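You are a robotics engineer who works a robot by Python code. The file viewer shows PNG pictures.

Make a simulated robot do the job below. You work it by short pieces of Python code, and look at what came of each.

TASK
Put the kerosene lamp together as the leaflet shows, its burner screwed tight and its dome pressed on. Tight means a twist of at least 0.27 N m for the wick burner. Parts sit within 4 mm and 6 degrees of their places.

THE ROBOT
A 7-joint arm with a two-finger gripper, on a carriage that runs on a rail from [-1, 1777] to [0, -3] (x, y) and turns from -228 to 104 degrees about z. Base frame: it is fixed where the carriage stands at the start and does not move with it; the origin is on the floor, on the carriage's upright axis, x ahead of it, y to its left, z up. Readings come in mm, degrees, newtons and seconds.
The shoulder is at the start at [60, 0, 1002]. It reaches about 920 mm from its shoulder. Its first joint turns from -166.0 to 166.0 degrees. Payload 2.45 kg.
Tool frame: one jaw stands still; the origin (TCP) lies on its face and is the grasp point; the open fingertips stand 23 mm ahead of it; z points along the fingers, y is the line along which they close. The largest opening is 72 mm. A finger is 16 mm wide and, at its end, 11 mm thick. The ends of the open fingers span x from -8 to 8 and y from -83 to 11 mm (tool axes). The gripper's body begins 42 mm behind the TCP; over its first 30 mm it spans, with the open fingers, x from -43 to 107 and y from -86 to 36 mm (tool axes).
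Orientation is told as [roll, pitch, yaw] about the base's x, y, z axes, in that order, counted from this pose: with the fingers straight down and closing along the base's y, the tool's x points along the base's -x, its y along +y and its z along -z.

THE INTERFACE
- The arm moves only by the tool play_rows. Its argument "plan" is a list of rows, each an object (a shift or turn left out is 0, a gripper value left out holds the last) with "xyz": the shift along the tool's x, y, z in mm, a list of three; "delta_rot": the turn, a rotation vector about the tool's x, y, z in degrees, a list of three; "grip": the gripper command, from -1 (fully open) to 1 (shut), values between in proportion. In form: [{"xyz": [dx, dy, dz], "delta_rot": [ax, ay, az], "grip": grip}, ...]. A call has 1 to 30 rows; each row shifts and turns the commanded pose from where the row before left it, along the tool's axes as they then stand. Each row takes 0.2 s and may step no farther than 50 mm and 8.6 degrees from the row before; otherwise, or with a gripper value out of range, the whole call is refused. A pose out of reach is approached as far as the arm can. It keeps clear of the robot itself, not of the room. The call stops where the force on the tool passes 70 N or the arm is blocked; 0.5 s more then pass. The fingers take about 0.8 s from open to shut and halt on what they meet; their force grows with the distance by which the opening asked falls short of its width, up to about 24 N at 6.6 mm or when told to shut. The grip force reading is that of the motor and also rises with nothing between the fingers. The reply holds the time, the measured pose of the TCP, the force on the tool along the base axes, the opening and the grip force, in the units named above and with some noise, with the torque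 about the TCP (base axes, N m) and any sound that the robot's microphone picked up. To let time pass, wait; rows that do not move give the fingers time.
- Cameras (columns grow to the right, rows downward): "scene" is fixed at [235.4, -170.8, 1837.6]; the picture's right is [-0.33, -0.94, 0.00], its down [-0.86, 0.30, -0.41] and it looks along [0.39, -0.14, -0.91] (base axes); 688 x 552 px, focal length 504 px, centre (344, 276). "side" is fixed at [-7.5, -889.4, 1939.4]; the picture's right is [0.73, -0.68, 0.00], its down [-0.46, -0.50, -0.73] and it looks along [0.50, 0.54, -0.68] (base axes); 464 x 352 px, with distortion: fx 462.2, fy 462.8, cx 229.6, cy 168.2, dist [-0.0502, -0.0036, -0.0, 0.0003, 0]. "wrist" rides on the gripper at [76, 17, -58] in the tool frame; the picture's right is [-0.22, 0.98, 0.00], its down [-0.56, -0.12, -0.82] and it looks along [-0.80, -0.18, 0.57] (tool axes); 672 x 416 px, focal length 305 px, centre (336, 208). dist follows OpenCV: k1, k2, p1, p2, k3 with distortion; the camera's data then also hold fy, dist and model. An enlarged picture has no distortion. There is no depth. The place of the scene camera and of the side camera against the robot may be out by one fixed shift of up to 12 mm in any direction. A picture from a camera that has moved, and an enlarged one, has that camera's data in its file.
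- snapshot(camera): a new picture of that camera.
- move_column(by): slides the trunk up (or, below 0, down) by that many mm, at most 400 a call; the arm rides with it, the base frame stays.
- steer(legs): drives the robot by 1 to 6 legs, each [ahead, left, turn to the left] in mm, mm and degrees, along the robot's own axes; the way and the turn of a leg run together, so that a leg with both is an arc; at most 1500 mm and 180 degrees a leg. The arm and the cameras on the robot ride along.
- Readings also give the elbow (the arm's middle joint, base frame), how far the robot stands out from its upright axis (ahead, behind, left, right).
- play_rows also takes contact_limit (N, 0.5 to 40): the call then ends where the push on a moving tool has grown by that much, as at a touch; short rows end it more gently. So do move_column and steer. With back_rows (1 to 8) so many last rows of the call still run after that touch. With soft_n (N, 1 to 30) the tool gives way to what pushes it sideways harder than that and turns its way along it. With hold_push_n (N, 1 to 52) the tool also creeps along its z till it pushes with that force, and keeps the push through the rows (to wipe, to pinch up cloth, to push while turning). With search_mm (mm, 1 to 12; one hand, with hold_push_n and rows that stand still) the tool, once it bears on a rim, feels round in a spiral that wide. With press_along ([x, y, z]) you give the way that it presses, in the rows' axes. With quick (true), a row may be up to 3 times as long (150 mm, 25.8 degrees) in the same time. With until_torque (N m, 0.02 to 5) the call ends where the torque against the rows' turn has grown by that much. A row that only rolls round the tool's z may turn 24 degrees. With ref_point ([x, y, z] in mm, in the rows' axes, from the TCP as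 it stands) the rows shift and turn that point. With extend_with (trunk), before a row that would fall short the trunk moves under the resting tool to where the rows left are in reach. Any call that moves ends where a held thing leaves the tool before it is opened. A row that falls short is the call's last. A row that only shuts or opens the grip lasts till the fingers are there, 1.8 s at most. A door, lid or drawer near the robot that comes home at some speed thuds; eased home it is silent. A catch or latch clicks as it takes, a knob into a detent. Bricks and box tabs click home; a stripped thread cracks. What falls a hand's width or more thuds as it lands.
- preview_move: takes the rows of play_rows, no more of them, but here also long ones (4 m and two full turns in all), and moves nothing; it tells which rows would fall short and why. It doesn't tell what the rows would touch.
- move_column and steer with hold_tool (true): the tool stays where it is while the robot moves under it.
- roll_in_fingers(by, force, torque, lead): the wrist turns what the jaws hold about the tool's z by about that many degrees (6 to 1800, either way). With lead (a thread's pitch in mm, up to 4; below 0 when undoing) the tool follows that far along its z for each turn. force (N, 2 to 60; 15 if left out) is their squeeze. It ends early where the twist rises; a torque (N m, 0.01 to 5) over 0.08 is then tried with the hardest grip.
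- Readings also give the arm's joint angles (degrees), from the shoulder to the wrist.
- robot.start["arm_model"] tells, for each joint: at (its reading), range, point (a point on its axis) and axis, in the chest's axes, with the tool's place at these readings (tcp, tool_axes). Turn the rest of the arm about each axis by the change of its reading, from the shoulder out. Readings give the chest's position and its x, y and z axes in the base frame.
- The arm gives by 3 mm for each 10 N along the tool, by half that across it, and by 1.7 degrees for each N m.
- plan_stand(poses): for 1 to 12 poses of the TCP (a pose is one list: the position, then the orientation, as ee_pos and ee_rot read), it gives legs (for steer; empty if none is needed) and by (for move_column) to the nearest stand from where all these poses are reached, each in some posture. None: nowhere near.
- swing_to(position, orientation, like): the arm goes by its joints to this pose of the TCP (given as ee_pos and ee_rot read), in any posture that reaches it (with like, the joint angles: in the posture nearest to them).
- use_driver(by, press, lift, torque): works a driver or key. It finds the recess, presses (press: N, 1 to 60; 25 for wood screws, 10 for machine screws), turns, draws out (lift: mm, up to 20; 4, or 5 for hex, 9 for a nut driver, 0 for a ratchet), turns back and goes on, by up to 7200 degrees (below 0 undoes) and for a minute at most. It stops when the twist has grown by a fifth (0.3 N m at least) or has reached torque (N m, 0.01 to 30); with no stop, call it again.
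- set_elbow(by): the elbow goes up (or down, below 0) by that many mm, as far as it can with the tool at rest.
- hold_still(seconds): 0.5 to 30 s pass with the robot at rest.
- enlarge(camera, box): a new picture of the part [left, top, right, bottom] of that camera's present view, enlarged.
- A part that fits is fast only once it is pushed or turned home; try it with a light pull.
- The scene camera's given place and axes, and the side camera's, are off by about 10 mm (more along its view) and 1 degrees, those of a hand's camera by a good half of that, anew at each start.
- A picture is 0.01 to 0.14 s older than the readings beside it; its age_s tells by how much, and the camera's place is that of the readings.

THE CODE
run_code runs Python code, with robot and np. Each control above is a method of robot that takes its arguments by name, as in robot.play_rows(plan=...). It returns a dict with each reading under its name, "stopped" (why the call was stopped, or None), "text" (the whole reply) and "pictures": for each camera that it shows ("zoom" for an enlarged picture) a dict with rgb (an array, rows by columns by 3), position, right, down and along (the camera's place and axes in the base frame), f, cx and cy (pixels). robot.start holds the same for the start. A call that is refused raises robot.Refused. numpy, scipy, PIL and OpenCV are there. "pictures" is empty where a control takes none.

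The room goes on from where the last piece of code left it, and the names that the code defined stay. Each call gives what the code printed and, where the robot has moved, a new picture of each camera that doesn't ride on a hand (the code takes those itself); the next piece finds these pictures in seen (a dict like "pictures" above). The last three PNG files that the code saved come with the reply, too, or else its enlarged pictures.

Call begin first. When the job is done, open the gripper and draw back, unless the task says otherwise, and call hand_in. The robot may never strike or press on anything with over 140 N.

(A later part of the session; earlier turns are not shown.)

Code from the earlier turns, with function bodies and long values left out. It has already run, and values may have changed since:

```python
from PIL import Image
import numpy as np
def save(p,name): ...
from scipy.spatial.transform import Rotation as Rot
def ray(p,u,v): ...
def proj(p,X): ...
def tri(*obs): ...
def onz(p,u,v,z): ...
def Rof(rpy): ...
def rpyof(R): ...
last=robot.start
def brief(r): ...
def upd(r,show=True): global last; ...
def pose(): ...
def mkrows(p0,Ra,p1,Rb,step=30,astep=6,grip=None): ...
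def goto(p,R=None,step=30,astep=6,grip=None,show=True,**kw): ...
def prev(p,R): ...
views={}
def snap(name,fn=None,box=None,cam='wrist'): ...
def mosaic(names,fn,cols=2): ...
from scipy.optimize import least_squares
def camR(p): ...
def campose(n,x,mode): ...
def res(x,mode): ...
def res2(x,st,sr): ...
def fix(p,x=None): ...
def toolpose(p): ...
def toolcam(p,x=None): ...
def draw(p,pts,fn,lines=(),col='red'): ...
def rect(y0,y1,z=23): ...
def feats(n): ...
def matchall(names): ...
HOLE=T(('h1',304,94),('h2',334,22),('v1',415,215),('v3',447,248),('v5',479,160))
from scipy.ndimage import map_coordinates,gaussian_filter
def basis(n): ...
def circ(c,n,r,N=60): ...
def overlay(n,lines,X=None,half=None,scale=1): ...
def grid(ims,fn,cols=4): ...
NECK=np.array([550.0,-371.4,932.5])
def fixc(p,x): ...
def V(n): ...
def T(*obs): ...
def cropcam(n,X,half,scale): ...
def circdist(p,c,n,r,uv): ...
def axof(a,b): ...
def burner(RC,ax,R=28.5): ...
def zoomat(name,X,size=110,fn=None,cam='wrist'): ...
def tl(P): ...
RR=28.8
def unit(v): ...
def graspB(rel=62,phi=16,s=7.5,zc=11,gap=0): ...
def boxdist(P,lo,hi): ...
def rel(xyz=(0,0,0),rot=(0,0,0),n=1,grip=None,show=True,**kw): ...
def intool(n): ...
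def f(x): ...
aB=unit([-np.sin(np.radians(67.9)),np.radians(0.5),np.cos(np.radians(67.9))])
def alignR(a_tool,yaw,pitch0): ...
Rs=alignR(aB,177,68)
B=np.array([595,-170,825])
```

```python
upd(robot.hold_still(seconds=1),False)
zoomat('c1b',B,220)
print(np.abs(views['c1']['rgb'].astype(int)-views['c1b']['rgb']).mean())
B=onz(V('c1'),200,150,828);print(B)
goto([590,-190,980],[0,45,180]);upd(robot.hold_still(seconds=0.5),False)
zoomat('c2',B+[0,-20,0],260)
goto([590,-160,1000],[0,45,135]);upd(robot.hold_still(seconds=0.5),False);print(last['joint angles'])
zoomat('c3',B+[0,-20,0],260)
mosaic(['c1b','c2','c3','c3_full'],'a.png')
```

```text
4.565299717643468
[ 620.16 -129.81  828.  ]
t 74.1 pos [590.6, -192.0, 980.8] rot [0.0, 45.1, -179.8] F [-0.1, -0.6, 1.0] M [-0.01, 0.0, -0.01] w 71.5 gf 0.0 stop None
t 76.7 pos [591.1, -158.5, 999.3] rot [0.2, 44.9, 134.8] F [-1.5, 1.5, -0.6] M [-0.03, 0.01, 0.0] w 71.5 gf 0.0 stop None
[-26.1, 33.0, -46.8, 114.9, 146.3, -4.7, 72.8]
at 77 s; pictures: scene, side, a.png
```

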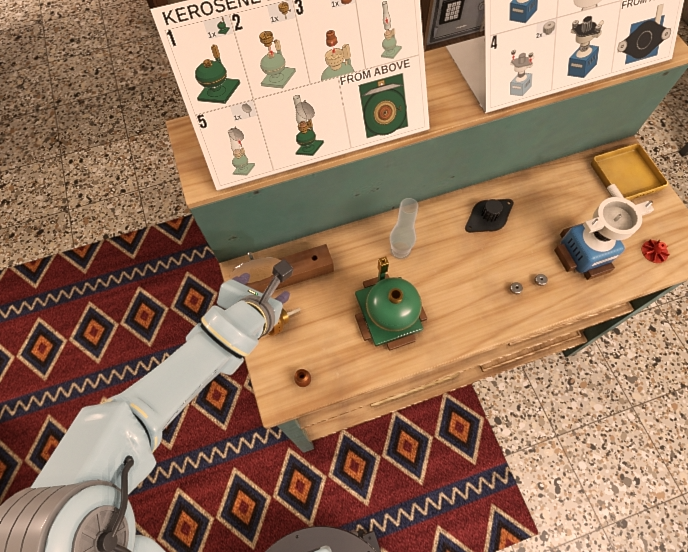

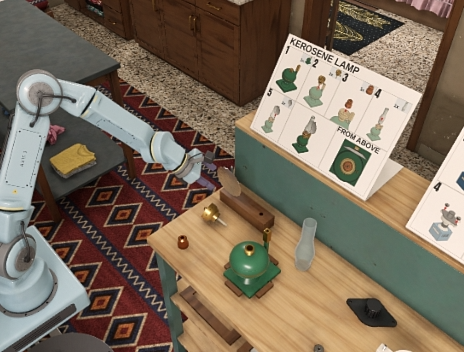

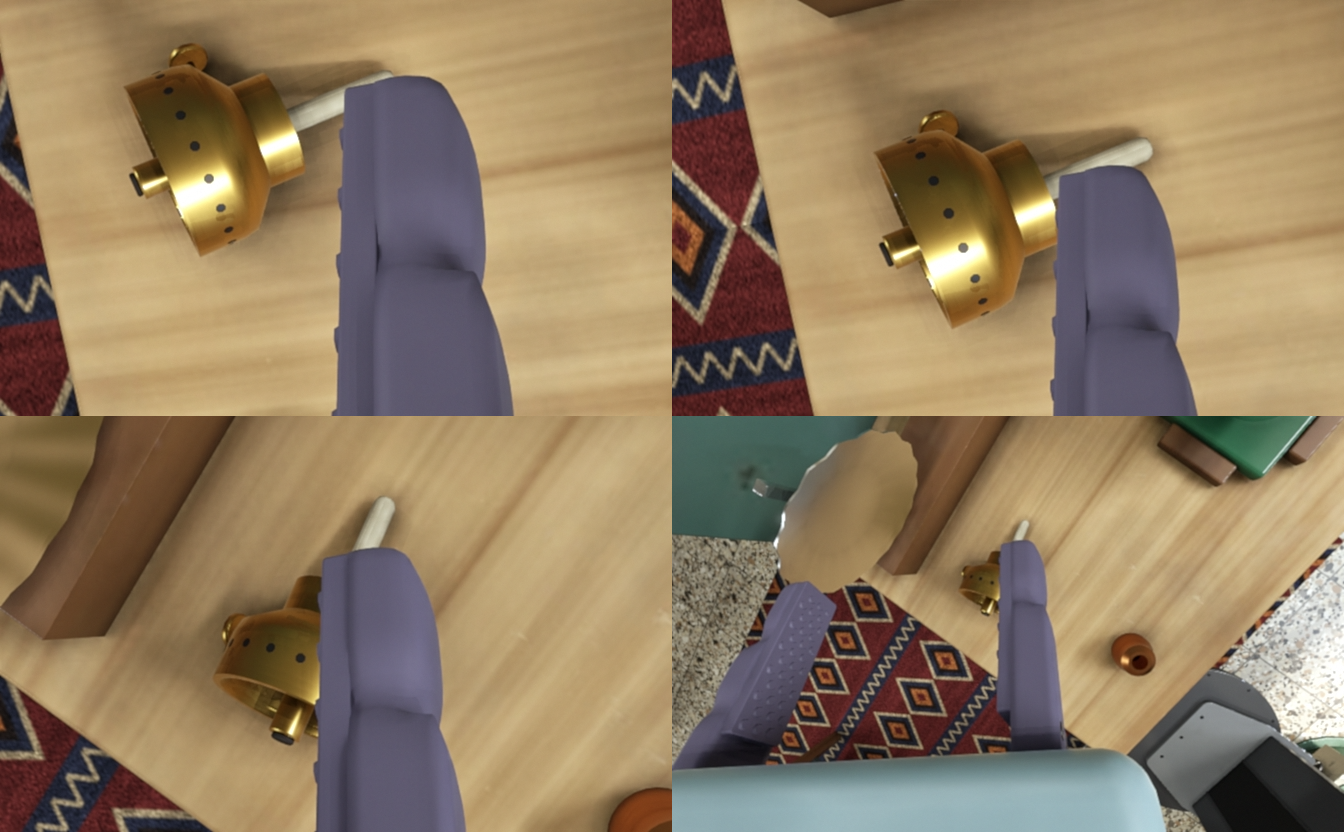

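```python
zoomat('cs',B+[0,-20,0],80,cam='side')
TT=T(('c1b',136,184),('c2',213,254),('c3',282,321))
WE=T(('c2',474,150),('c3',386,87))
print(unit(WE-TT),np.linalg.norm(WE-TT))
KN=T(('c1b',188,59),('c2',267,124),('c3',233,212))
rim=[(V('c1b'),[(124,87),(200,255),(150,140),(180,205)]),(V('c2'),[(202,152),(280,328),(230,205),(260,280)]),(V('c3'),[(214,262),(250,260),(300,281),(240,287)])]
def f(x):
    a=axof(x[3],x[4]);c=x[:3]
    out=[circdist(p,c,a,28.8,uv)*0.3 for p,uv in rim]
    out+=[(proj(V(n),c-8.5*a)-uv)/3 for n,uv in[('c1b',(136,184)),('c2',(213,254)),('c3',(282,321))]]
    out+=[(proj(V(n),c+80*a)-uv)/3 for n,uv in[('c2',(474,150)),('c3',(386,87))]]
    out.append([(x[4]-21)/1.0,(c[2]-831)/1.0])
    return np.concatenate(out)
s=least_squares(f,np.r_[TT,-80,21],jac='3-point');print(s.x,s.fun)
RC=s.x[:3];ax=axof(*s.x[3:5]);AZ=s.x[3]
d=KN-RC;print(d@ax,d-ax*(d@ax),np.linalg.norm(d-ax*(d@ax)))
grid([overlay(n,burner(RC,ax,RR)) for n in('c1b','c2','c3')],'a.png',2)
Image.fromarray(overlay('cs',burner(RC,ax,RR))).save('b.png')
for pit in(55,62,69):
    R=Rof([0,pit,180+AZ]);p=RC+R@[0,RR,-8]
    print(pit,p,robot.plan_stand(poses=[list(p)+list(rpyof(R))])['text']);prev(p,R)
```

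```text
[ 612.82 -109.59  835.09] [0.42 0.44 0.05]
[ 633.8  -191.11  793.9 ] [0.43 0.43]
[ 0.22 -0.87 -0.44] 93.71652106045048
[ 652.77 -124.47  806.07] [0.9  1.02 0.71]
[ 614.86 -117.75  831.48  -76.5    20.59] [-0.24 -0.   -0.01 -0.15  0.21  0.34  0.59  0.36  0.01  0.29  0.14  0.38  1.1  -0.36  0.15 -0.2   0.3  -0.54 -1.43  0.25  0.24  0.1  -0.41  0.48]
23.332437038525228 [ 32.8   14.52 -17.2 ] 39.784066277865726
55 [ 585.33 -118.1   836.07] legs: []
by: 0.0
every row is in reach
62 [ 585.21 -117.6   835.23] legs: []
by: 0.0
every row is in reach
69 [ 585.11 -117.21  834.34] legs: []
by: 0.0
every row is in reach
at 77 s; pictures: scene, side, a.png, b.png
```

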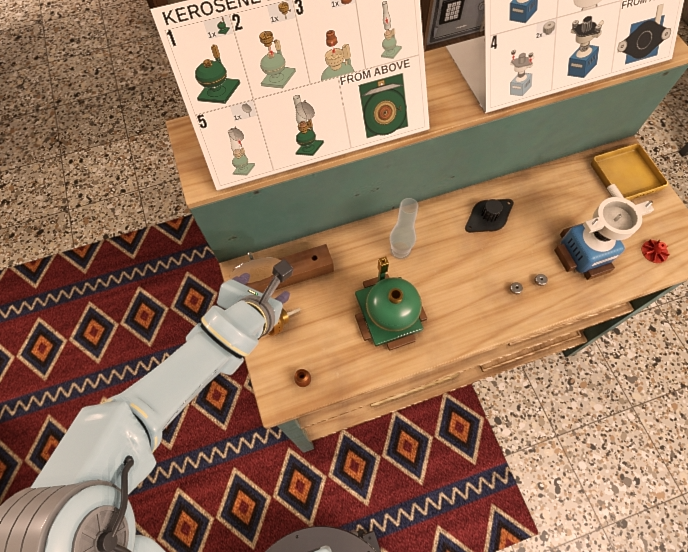

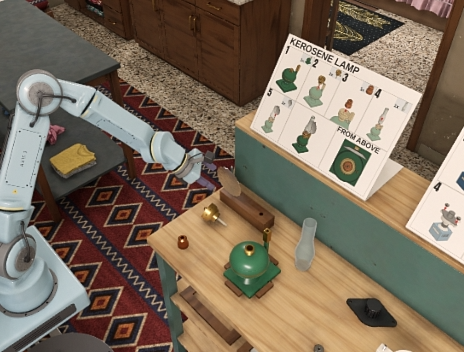

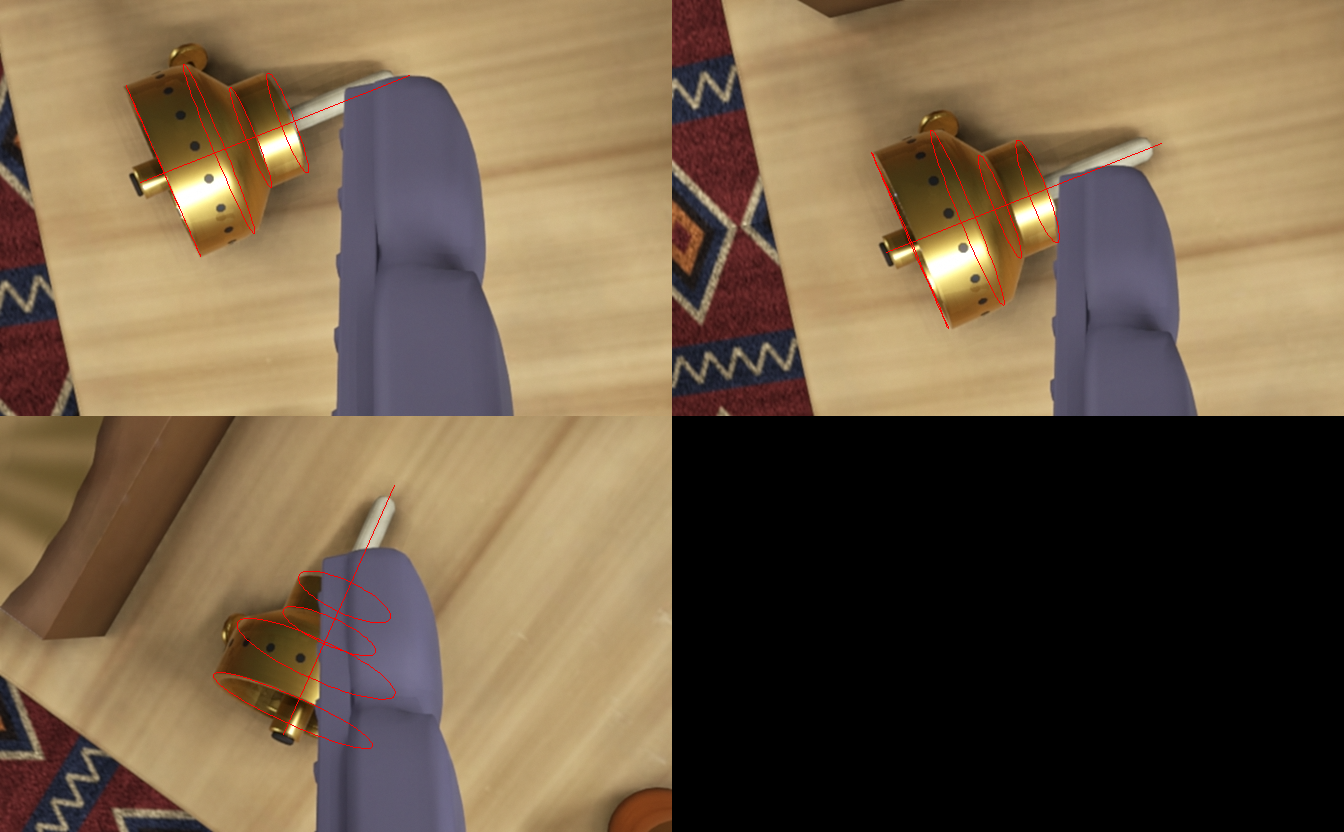

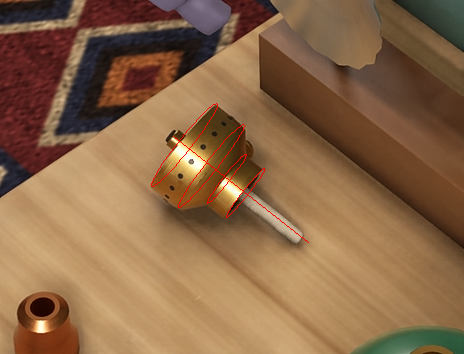

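```python
Rg=Rof([0,69.4,180+AZ]);print(Rg[:,2],ax)
def gp(back,gap): return RC+Rg@[0,RR+gap,-9-back]
prev(gp(60,7)+[0,0,60],Rg)
goto(gp(60,7)+[0,0,90],Rg,astep=4);print(last['joint angles'],last['elbow'])
goto(gp(45,7),Rg,contact_limit=6,step=20);upd(robot.hold_still(seconds=0.5),False);print(last['joint angles'],last['elbow'])
zoomat('c4',RC+ax*20,400);Image.fromarray(overlay('c4',burner(RC,ax,RR))).save('a.png')
zoomat('cs',RC-ax*60,130,'b.png',cam='side')
```

```text
[ 0.22 -0.91 -0.35] [ 0.22 -0.91 -0.35]
every row is in reach
t 79.5 pos [563.3, -64.2, 948.5] rot [-0.6, 69.1, 103.2] F [0.8, 0.0, 0.0] M [-0.03, 0.0, 0.02] w 71.5 gf 0.1 stop None
[-55.4, 65.0, -66.9, 112.6, 159.5, -31.6, 122.3] [303.5, 287.5, 1160.5]
t 84.0 pos [569.8, -78.5, 850.1] rot [0.5, 69.6, 104.2] F [-0.2, -0.4, 0.1] M [-0.02, -0.02, -0.06] w 71.5 gf 0.0 stop None
[-48.6, 72.0, -55.8, 109.9, 146.5, -30.6, 142.5] [343.6, 273.3, 1107.0]
at 84 s; pictures: scene, side, a.png, b.png
```

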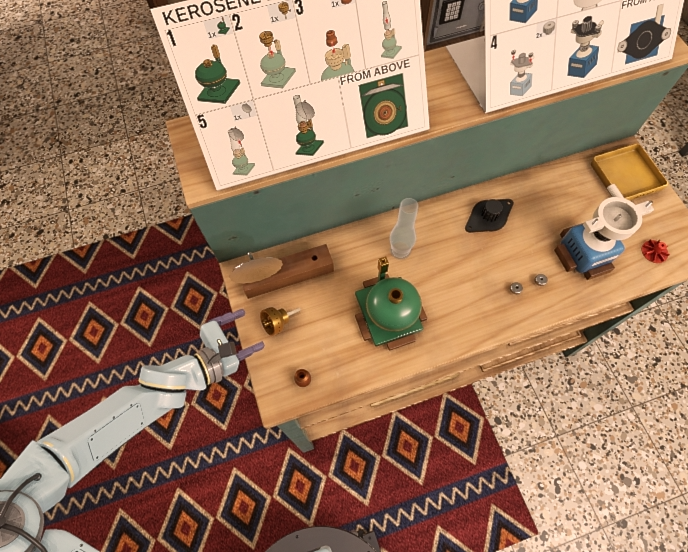

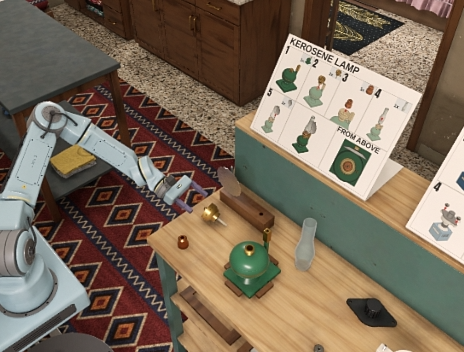

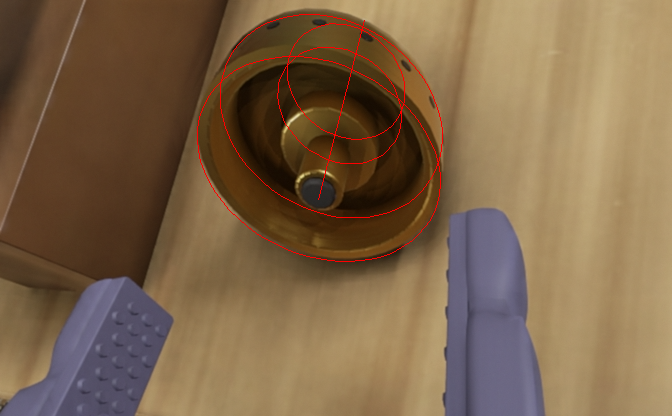

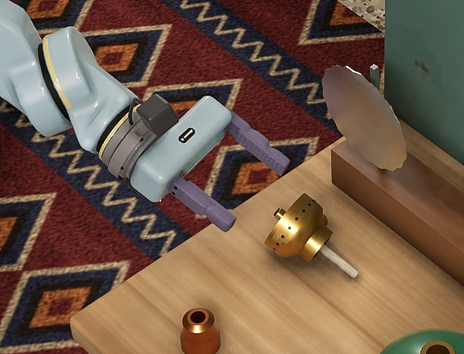

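```python
def fitB(n,c0,a0,rimpts,plat,tube,sa=1.0):
    pc=toolcam(views[n]);e1,e2,a0=basis(a0)
    def un(x): return x[:3],unit(a0+np.radians(x[3])*e1+np.radians(x[4])*e2)
    def f(x):
        c,a=un(x)
        out=[circdist(pc,c,a,28.8,rimpts)/0.3,(proj(pc,c-8.45*a)-tube)/1.5,x[3:]/sa]
        if plat: out.append(circdist(pc,c+7.84*a,a,11.8,plat)/0.3)
        return np.concatenate(out)
    s=least_squares(f,np.r_[c0,0,0],jac='3-point');c,a=un(s.x);print(c,a*57.3,np.abs(s.fun).max())
    return c,a,draw(pc,[],None,[circ(c,a,28.8),circ(c+7.84*a,a,11.8),circ(c-8.45*a,a,4.1),circ(c+19*a,a,28.8)])
t,R=toolpose(views['c4']);print(R.T@(RC-t),R.T@ax*57.3)
c,a,im=fitB('c4',R.T@(RC-t),R.T@ax,[(197,125),(210,77),(240,55),(290,47),(350,62),(410,110),(440,170),(430,225),(390,255),(340,261),(280,243),(220,183)],[(282,140),(298,113),(330,107),(363,129),(375,163)],(317,192))
grid([views['c4']['rgb'],im],'a.png',2)
```

```text
[  1.58 -33.72  53.94] [-0.12  0.12 57.3 ]
[  3.63 -32.85  53.04] [-2.01  3.86 57.13] 3.7471620570396476
at 84 s; pictures: a.png
```

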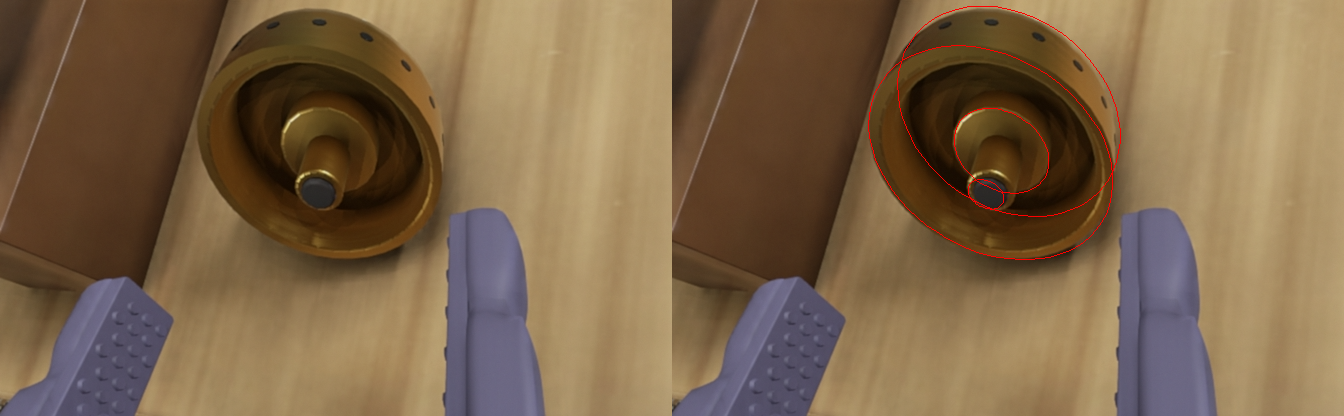

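```python
c,a,im=fitB('c4',R.T@(RC-t),R.T@ax,[(197,125),(210,77),(240,55),(290,47),(350,62),(410,110),(440,170),(430,223),(390,252),(340,259),(280,243),(220,183)],[(282,140),(298,113),(330,107),(363,129),(375,163)],(317,192),sa=0.1)
rel([c[0],c[1]+RR+5.5,0])
rel([0,0,c[2]-9.5],n=4,contact_limit=3);upd(robot.hold_still(seconds=0.5),False)
snap('c5',box=[120,20,400,193])
grid([im,draw(toolcam(views['c5']),[],None,burner(np.array([0,-RR-5.5,9.5]),np.array([0,0,1.]),RR))],'a.png',2)
zoomat('cs',RC-ax*20,90,'b.png',cam='side');zoomat('cc',RC-ax*20,115,'c.png',cam='scene')
```

```text
[  3.22 -33.01  53.98] [-0.18  0.24 57.3 ] 5.479156678579677
t 85.0 pos [568.0, -78.3, 851.5] rot [0.5, 69.5, 104.2] F [1.1, 0.3, -0.2] M [0.01, 0.02, 0.02] w 71.5 gf 0.0 stop None
t 87.2 pos [576.3, -120.8, 836.1] rot [0.6, 69.5, 104.2] F [0.6, -0.3, 0.3] M [-0.01, -0.02, 0.01] w 71.5 gf 0.1 stop None
at 88 s; pictures: scene, side, a.png, b.png, c.png
```

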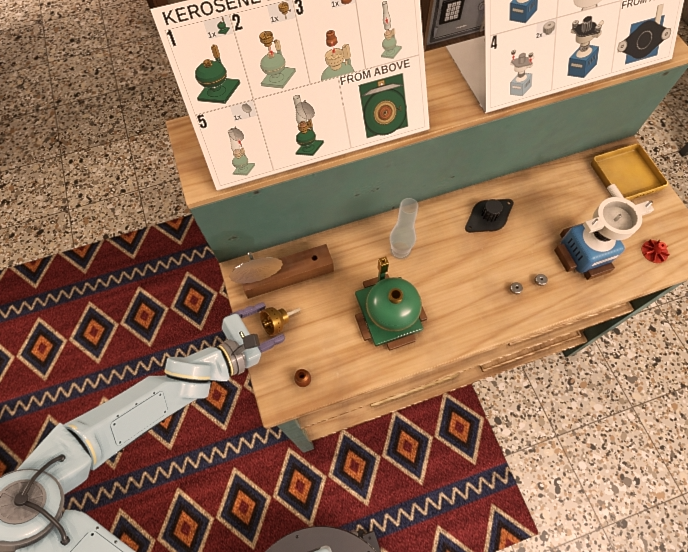

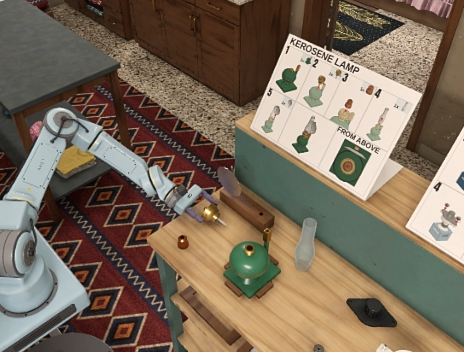

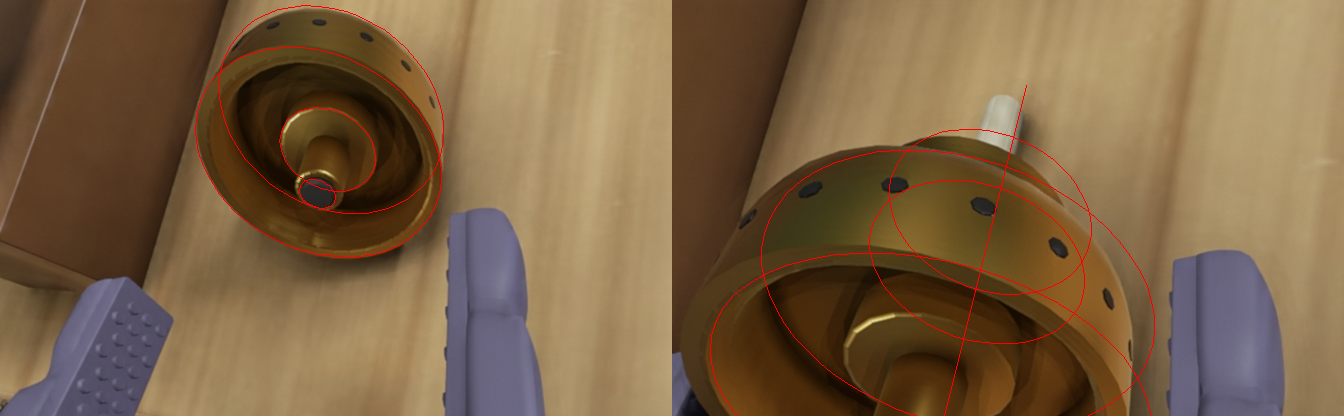

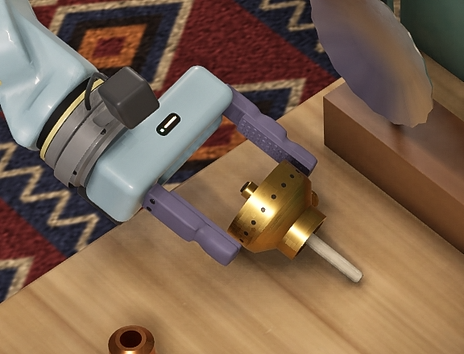

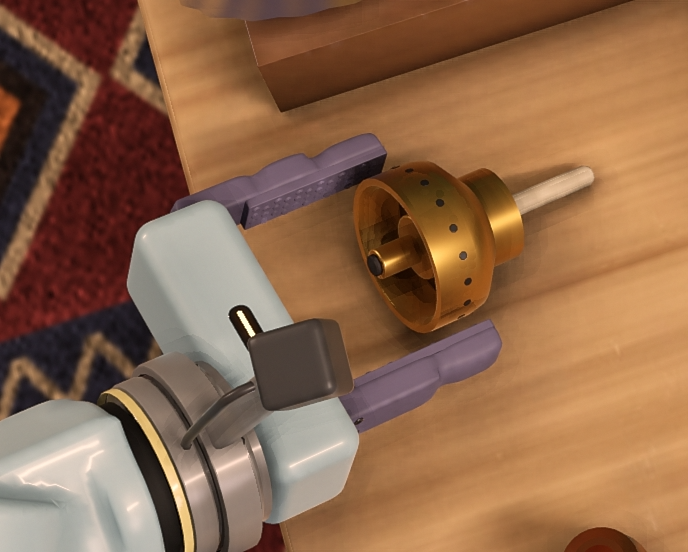

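```python
snap('c6','a.png',box=[60,40,460,288])
t,R=toolpose(views['c6']);print(t,R.T@(RC-t),R.T@ax*57.3)
```

```text
[ 576.73 -118.59  836.37] [ -1.63 -37.28   9.3 ] [-0.22  0.03 57.3 ]
at 88 s; pictures: a.png
```

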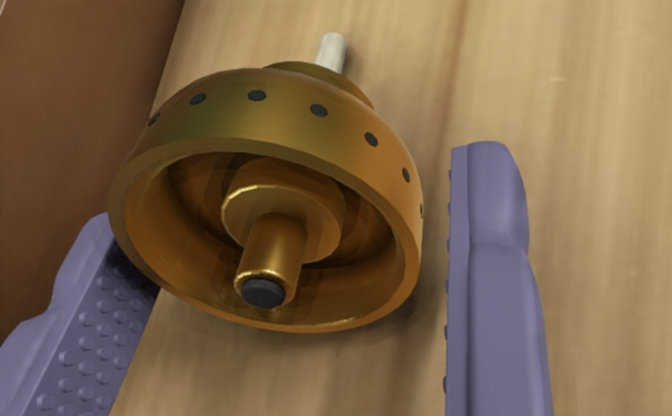

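```python
def edgepts(p,c,a,r,w=6,N=90,t0=None):
    img=gaussian_filter(p['rgb'].astype(float),(1,1,0));Q=proj(p,circ(c,a,r,N))[:-1]
    tq=np.roll(Q,-1,0)-np.roll(Q,1,0);tq/=np.linalg.norm(tq,axis=1)[:,None];nq=np.c_[tq[:,1],-tq[:,0]]
    ss=np.arange(-w,w+.01,0.25);out=[]
    for q,n in zip(Q,nq):
        P=q+np.outer(ss,n)
        if P.min()<2 or P[:,0].max()>img.shape[1]-3 or P[:,1].max()>img.shape[0]-3: continue
        v=np.stack([map_coordinates(img[...,k],[P[:,1]-.5,P[:,0]-.5],order=1) for k in range(3)],1)
        g=np.linalg.norm(np.gradient(v,axis=0),axis=1)*4;i=g.argmax()
        if 0<i<len(ss)-1 and g[i]>4: out.append(P[i])
    return np.array(out)
def fitB2(n,c0,a0,rimpts,tube,wend,sa=3.0,auto=True):
    pc=toolcam(views[n]);e1,e2,a0=basis(a0)
    def un(x): return x[:3],unit(a0+np.radians(x[3])*e1+np.radians(x[4])*e2)
    x=np.r_[c0,0,0]
    for it in range(3 if auto else 1):
        def f(x):
            c,a=un(x)
            out=[circdist(pc,c,a,28.8,rimpts)/0.3,(proj(pc,c-8.45*a)-tube)/1.5,x[3:]/sa]
            if wend is not None: out.append((proj(pc,c+80*a)-wend)/np.array([1,2.5]))
            return np.concatenate(out)
        s=least_squares(f,x,jac='3-point',loss='soft_l1');x=s.x;c,a=un(x)
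        if auto: rimpts=edgepts(pc,c,a,28.8,4)
    print(c,a*57.3,np.median(np.abs(s.fun)),s.fun[-6:])
    return c,a,draw(pc,[],None,[circ(c,a,28.8),circ(c+7.84*a,a,11.8),circ(c-8.45*a,a,4.1),circ(c+19*a,a,28.8),circ(c+42*a,a,16.5),circ(c+80*a,a,3.8)])
c,a,im=fitB2('c6',[0,-37,9],[0,0,1],[(107,205),(120,170),(160,146),(230,137),(310,153),(380,193),(420,255),(405,300),(360,326),(300,333),(230,322),(160,285),(120,243)],(263,293),(334,41))
Image.fromarray(im).save('a.png')
```

```text
[  1.68 -37.05   8.86] [-1.51 -0.61 57.28] 0.140477379432031 [ 0.65 -0.55  0.5   0.2   0.28  1.35]
at 88 s; pictures: a.png
```

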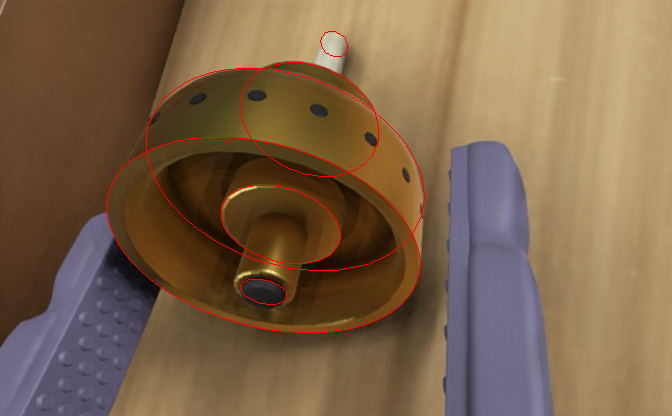

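```python
rel([1.6,-7.4,-0.3],[0.5,-1.3,0],n=2,contact_limit=3)
rel(grip=-0.75)
r=rel(grip=1)
snap('c7',box=[60,40,460,288])
c,a,im=fitB2('c7',[0,-28.8,9],[0,0,1],proj(toolcam(views['c7']),circ([0,-28.8,9],[0,0,1],28.8,12))[:-1],proj(toolcam(views['c7']),np.array([0,-28.8,0.5])),None)
grid([views['c7']['rgb'],im],'a.png',2)
```

```text
t 88.4 pos [583.4, -118.3, 837.0] rot [0.2, 68.4, 103.9] F [-0.1, 0.8, 0.0] M [-0.01, 0.03, -0.02] w 71.5 gf 0.0 stop None
t 89.0 pos [583.5, -118.1, 837.0] rot [-0.7, 68.0, 103.1] F [0.1, 0.3, -0.2] M [0.02, -0.01, 0.02] w 62.6 gf 0.1 stop None
t 90.0 pos [583.6, -118.1, 836.9] rot [-0.7, 68.0, 103.1] F [0.2, 0.5, 0.7] M [0.02, 0.02, 0.02] w 57.1 gf 23.6 stop None
[ -0.19 -28.83  10.2 ] [-0.43 -0.56 57.3 ] 0.15612862807904665 [-0.2  -0.38  1.16 -3.46  0.14  0.19]
at 90 s; pictures: scene, side, a.png
```

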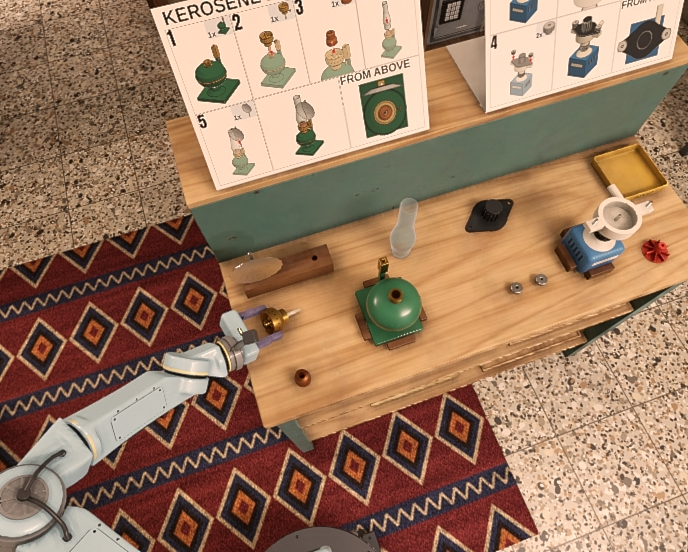

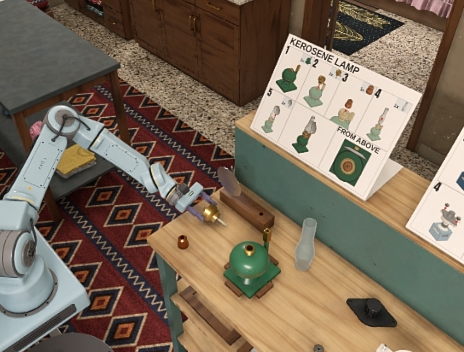

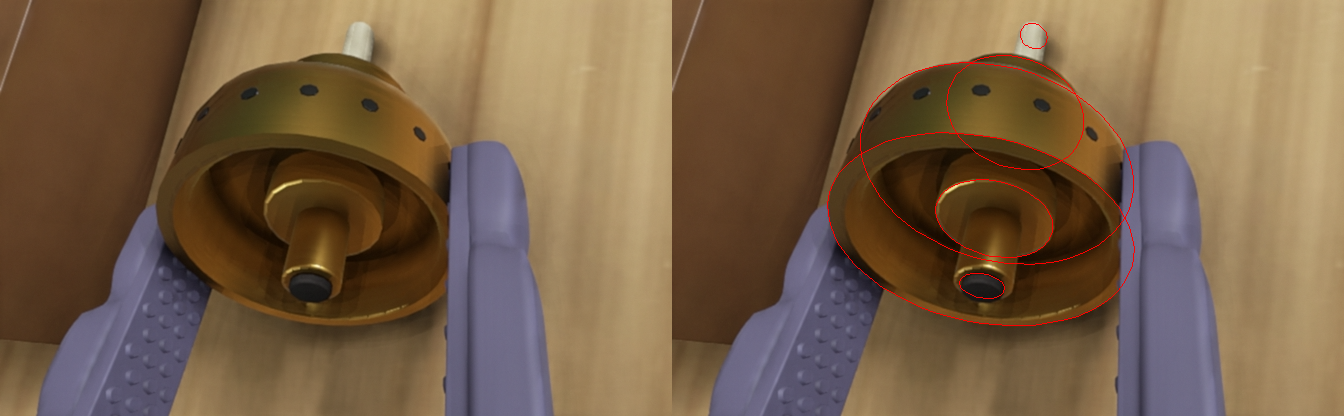

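```python
t,R=pose()
def held(): return last['grip_width']>5 and not last['stopped']
goto(t+[0,-3,20],R,step=7)
for pp,rr in [([583,-140,885],rpyof(R)),([580,-190,910],[0,45,135]),([565,-210,920],[0,15,180]),([570,-200,920],[0,0,-135])]:
    if not held(): break
    r=robot.preview_move(plan=mkrows(*pose(),pp,Rof(rr),60,10))
    if 'every row' not in r['text']: print(r['text']);break
    goto(pp,rr,step=15,astep=4);print(last['joint angles'])
snap('c8','a.png',box=[60,40,460,288])
```

```text
t 91.0 pos [584.1, -121.8, 857.1] rot [-0.5, 68.0, 103.3] F [0.2, 0.3, -0.3] M [0.02, -0.01, 0.01] w 57.1 gf 23.5 stop None
t 91.9 pos [585.5, -138.1, 887.0] rot [-0.4, 67.8, 103.5] F [0.6, -0.5, -1.8] M [0.03, 0.02, 0.01] w 57.1 gf 23.6 stop None
[-42.1, 68.4, -59.3, 109.7, 140.0, -24.0, 138.2]
t 94.3 pos [577.9, -189.8, 909.8] rot [0.5, 45.4, 135.3] F [0.4, 0.6, -0.4] M [-0.03, 0.07, 0.01] w 57.1 gf 23.5 stop None
[-34.6, 63.2, -72.4, 119.6, 110.9, 35.5, 104.7]
t 97.6 pos [564.7, -210.3, 920.3] rot [-0.2, 15.2, 179.8] F [0.0, 0.2, -0.8] M [-0.02, -0.04, 0.01] w 57.1 gf 23.2 stop None
[-13.2, 49.7, -59.0, 104.5, 52.2, 61.8, 85.5]
t 100.3 pos [572.0, -199.3, 918.4] rot [0.0, -0.2, -135.0] F [0.3, -0.5, -0.4] M [-0.02, -0.01, 0.02] w 57.1 gf 23.7 stop None
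[-9.6, 49.6, -50.6, 93.8, 24.7, 68.4, 61.0]
at 100 s; pictures: scene, side, a.png
```

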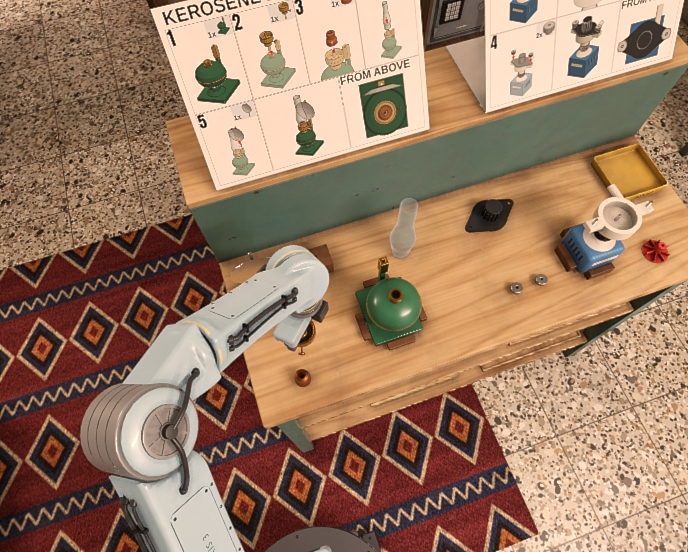

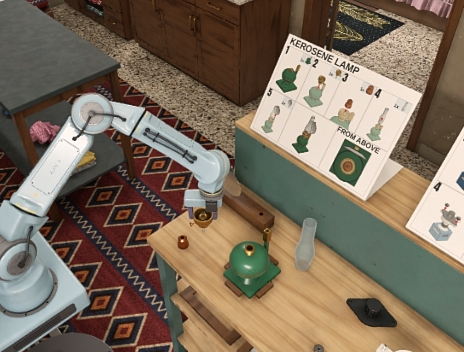

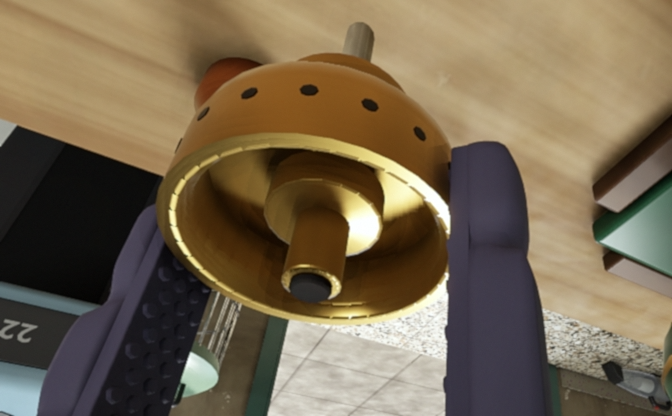

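```python
goto([575,-200,920],[0,0,-70],step=15,astep=5);
if held(): goto([575,-200,925],[0,0,0],step=15,astep=5)
print(last['joint angles'])
snap('c9',box=[60,40,460,288])
cB,aB,im=fitB2('c9',c,a,proj(toolcam(views['c9']),circ(c,a,28.8,12))[:-1],(310,287),(360,31))
def over(P,R,pt): return np.array(P)-R@np.array(pt)
Rv=alignR(aB,0,0);print(rpyof(Rv))
if held(): goto([560,-250,1045],Rv,step=15)
if held(): goto(over(NECK+[0,0,12],Rv,cB+82*aB),Rv,step=15)
upd(robot.hold_still(seconds=0.5),False)
snap('c10',box=[180,0,380,124])
q=V('c10');Image.fromarray(overlay('c10',[circ(NECK,[0,0,1],8.7),circ(NECK,[0,0,1],12.8)])).save('a.png')
zoomat('cs',NECK+[0,0,30],80,'b.png',cam='side')
```

```text
t 103.4 pos [572.8, -199.8, 920.8] rot [-0.2, 0.1, -69.9] F [-0.6, -0.3, -0.6] M [0.02, 0.0, 0.0] w 57.1 gf 23.4 stop None
t 106.7 pos [575.1, -201.1, 925.9] rot [0.0, 0.0, 0.0] F [0.7, -0.8, -0.7] M [0.01, 0.03, -0.05] w 57.1 gf 23.7 stop None
[13.3, 39.5, -12.4, 92.7, -4.7, 57.0, -45.0]
[  0.23 -28.39   9.83] [ 0.19 -0.71 57.3 ] 0.1899537059360981 [ 0.81 -0.12 -0.2   0.05  0.65  0.72]
[ 0.71 -0.19 -0.  ]
t 108.9 pos [558.9, -250.6, 1043.1] rot [0.4, -0.3, -0.1] F [-0.2, 0.2, -2.0] M [0.06, 0.02, -0.03] w 57.1 gf 23.7 stop None
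t 110.6 pos [550.3, -343.0, 1036.1] rot [1.2, -0.4, -0.1] F [0.5, -0.4, -1.0] M [0.05, 0.01, 0.01] w 57.1 gf 23.9 stop None
at 111 s; pictures: scene, side, a.png, b.png
```

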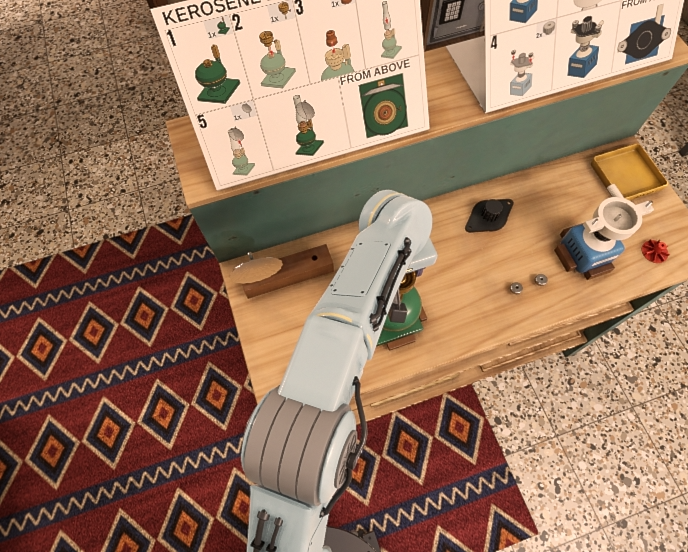

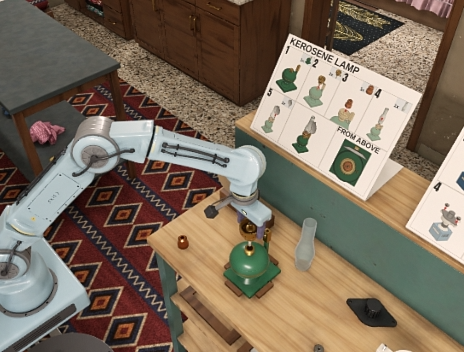

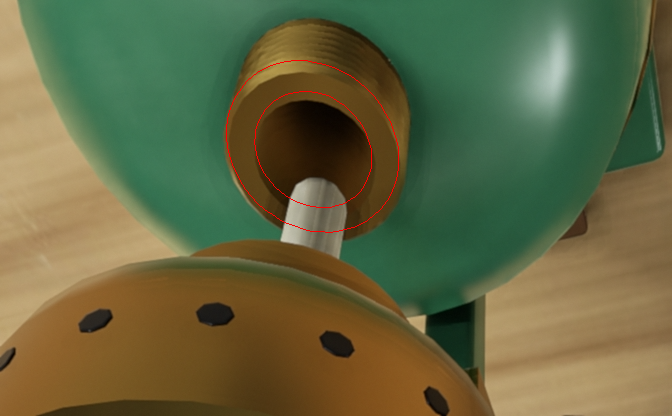

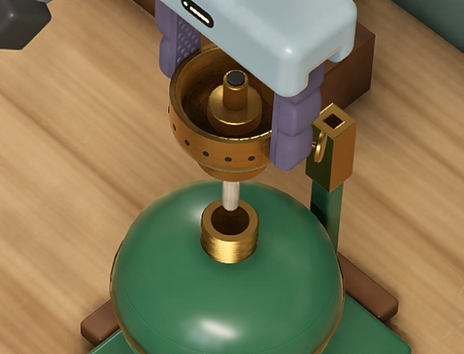

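```python
def fitcirc(p,c0,n,r,w=12,free_r=False,zsig=None,N=90):
    x=np.r_[c0,r];n=np.array(n,float)
    for it in range(4):
        E=edgepts(p,x[:3],n,x[3],w if it==0 else max(3,w/2**it),N)
        def f(x): return np.r_[circdist(p,x[:3],n,x[3],E)/0.2,(x[3]-r)/(2 if free_r else 0.01),((x[:3]-c0)@n)/(zsig or 50)]
        s=least_squares(f,x,jac='3-point',loss='cauchy');x=s.x
    print(len(E),x,np.median(np.abs(s.fun))*0.2)
    return x
# neck radius from the top view n2, then its place in this view
xn=fitcirc(V('n2'),NECK,[0,0,1],8.7,free_r=True,zsig=0.01)
x1=fitcirc(V('c10'),NECK+[1.5,0,0],[0,0,1],xn[3],w=6,zsig=0.01)
t,R=toolpose(views['c10']);print(t,rpyof(R),R.T@(x1[:3]-t))
Image.fromarray(overlay('c10',[circ(x1[:3],[0,0,1],x1[3])])).save('a.png')
print(tri((V('n2'),*proj(V('n2'),xn[:3])),(V('c10'),*proj(V('c10'),x1[:3]))))
```

```text
90 [ 549.99 -370.89  932.5     9.01] 0.030450875311455627
68 [ 551.51 -371.78  932.5     9.01] 0.03916010924357321
[ 550.12 -341.73 1036.57] [ 1.1  -0.44 -0.12] [ -0.65 -32.05 103.48]
(array([ 550.36, -370.67,  934.96]), array([0.36, 0.36]))
at 111 s; pictures: a.png
```

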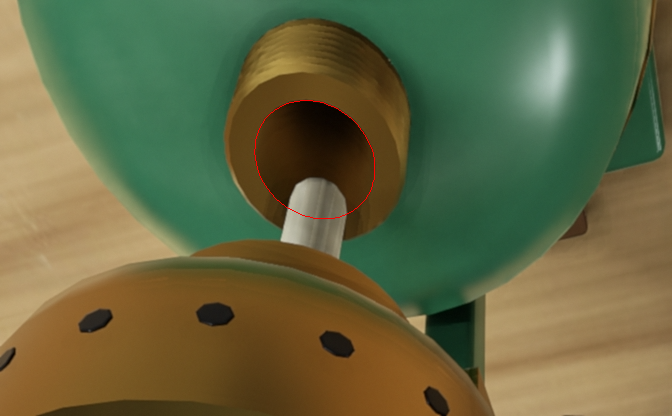

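```python
x1=fitcirc(V('c10'),x1[:3],[0,0,1],9.0,w=4)
N1=(x1[:3]+np.array([551.0,-371.5,933]))/2;print(N1)
Rv=Rof([0.3,0,0])
def cgoto(p,R,**kw):
    # move relative to the mean of the two pose reports
    s_=robot.snapshot(camera='wrist')['pictures']['wrist'];t1,R1=toolpose(s_);t2,R2=pose()
    w=kw.pop('w',1.0);t0=w*t1+(1-w)*t2;Rm=Rot.from_matrix([R1,R2]).mean().as_matrix()
    rows=mkrows(t0,Rm,p,R,kw.pop('step',10),4)
    return upd(robot.play_rows(plan=rows,**kw))
cgoto(over(N1+[0,0,50],Rv,cB+42*aB),Rv)
cgoto(over(N1+[0,0,25],Rv,cB+42*aB),Rv,contact_limit=3)
upd(robot.hold_still(seconds=0.5),False)
snap('c11',box=[180,0,380,124]);t,R=toolpose(views['c11']);print(t,rpyof(R),t+R@(cB+42*aB))
Image.fromarray(overlay('c11',[circ(N1,[0,0,1],9),circ(N1,[0,0,1],13)])).save('a.png')
zoomat('cs',NECK+[0,0,20],78,'b.png',cam='side')
```

```text
69 [ 551.13 -371.52  933.39    9.  ] 0.036005442711400895
[ 551.07 -371.51  933.2 ]
t 111.7 pos [553.4, -344.8, 1034.3] rot [0.3, 0.2, 0.4] F [-0.2, 0.7, -1.3] M [-0.01, 0.02, 0.03] w 57.1 gf 23.9 stop None
t 113.1 pos [550.8, -344.4, 1011.2] rot [0.4, 0.2, -0.2] F [0.5, -0.5, -0.4] M [0.01, -0.01, -0.02] w 57.1 gf 24.0 stop None
[ 552.66 -342.06 1011.23] [0.53 0.16 0.06] [ 552.18 -370.49  959.13]
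at 114 s; pictures: scene, side, a.png, b.png
```

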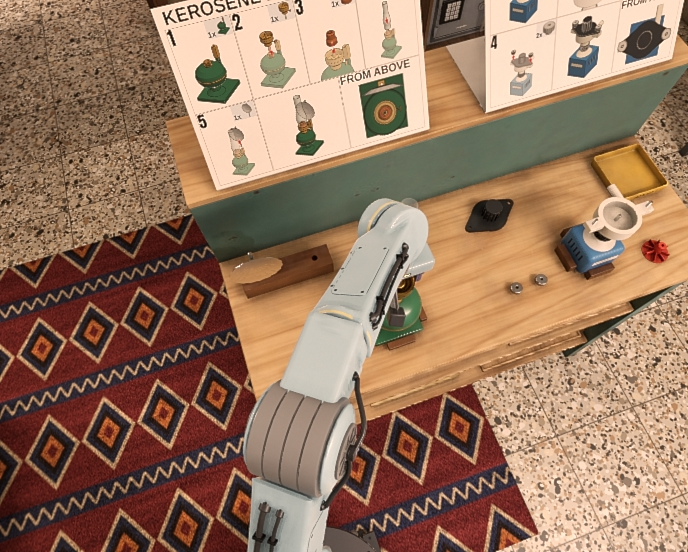

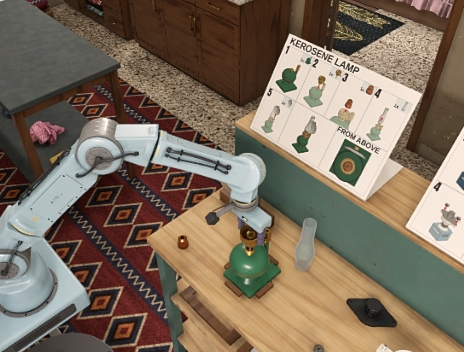

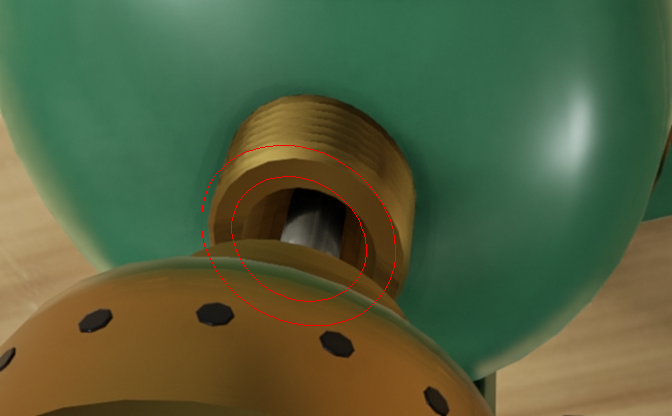

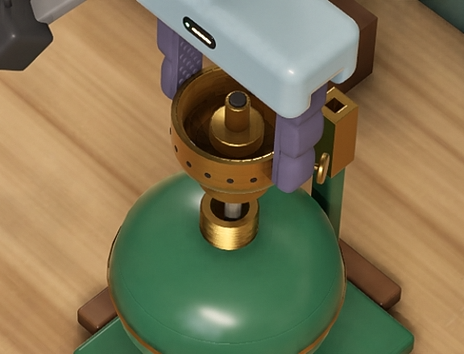

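```python
pc=toolcam(views['c11']);t,R=toolpose(views['c11']);nz=R.T@[0,0,-1]
c0=R.T@(N1-t);print(c0,nz*57.3)
E=np.array([(243,236),(246,220),(256,204),(275,192),(298,188),(325,193),(350,208),(368,230),(376,252)])
def f(x): return np.r_[circdist(pc,x,nz,9.0,E)/0.1,(x[2]-c0[2])/1.5]
s=least_squares(f,c0+[-1,1,0],jac='3-point');print(s.x,s.fun)
E=edgepts(pc,s.x,nz,9.0,4);E=E[E[:,1]<np.interp(E[:,0],[200,260,330,380],[240,232,240,262])]
s=least_squares(f,s.x,jac='3-point',loss='cauchy');print(s.x,len(E),np.sqrt(np.diag(np.linalg.inv(s.jac.T@s.jac))))
nk=s.x
print('burner axis there',cB+aB*(nk[2]-cB[2]))
draw(pc,[],'a.png',[circ(nk,nz,9),circ(nk,nz,13),circ(cB+42*aB,aB,16.5),circ(cB+aB*(nk[2]-cB[2]),aB,3.9)]);
```

```text
[  1.41 -30.17  77.76] [-0.16 -0.53 57.3 ]
[ -0.12 -29.31  77.42] [-0.61  0.15  0.67  0.17 -0.11 -0.17 -0.45 -0.29  0.72 -0.23]
[  0.43 -28.95  76.27] 39 [0.34 0.24 0.73]
burner axis there [  0.45 -29.21  76.26]
at 114 s; pictures: a.png
```

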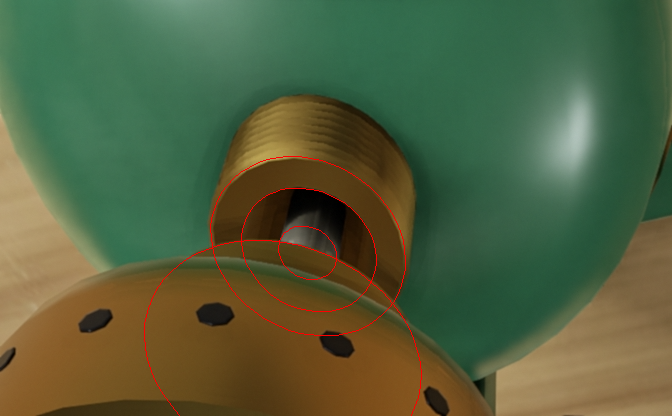

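```python
q=V('cs')
N=N1
Ls=[circ(N,[0,0,1],9),circ(N,[0,0,1],13),circ(N+[0,0,66.5],[0,0,1],28.8),circ(N+[0,0,75],[0,0,1],4.1),circ(N+[0,0,24.5],[0,0,1],16.5)]
q2=dict(q);q2['rgb']=np.array(Image.fromarray(q['rgb']).crop((150,50,330,270)).resize((720,880),Image.BICUBIC));q2['cx']=(q['cx']-150)*4;q2['cy']=(q['cy']-50)*4;q2['f']=q['f']*4;q2['fy']=q2['f']
grid([q2['rgb'],draw(q2,[],None,Ls)],'a.png',2);print(q['f'])
```

```text
2721.0
at 114 s; pictures: a.png
```

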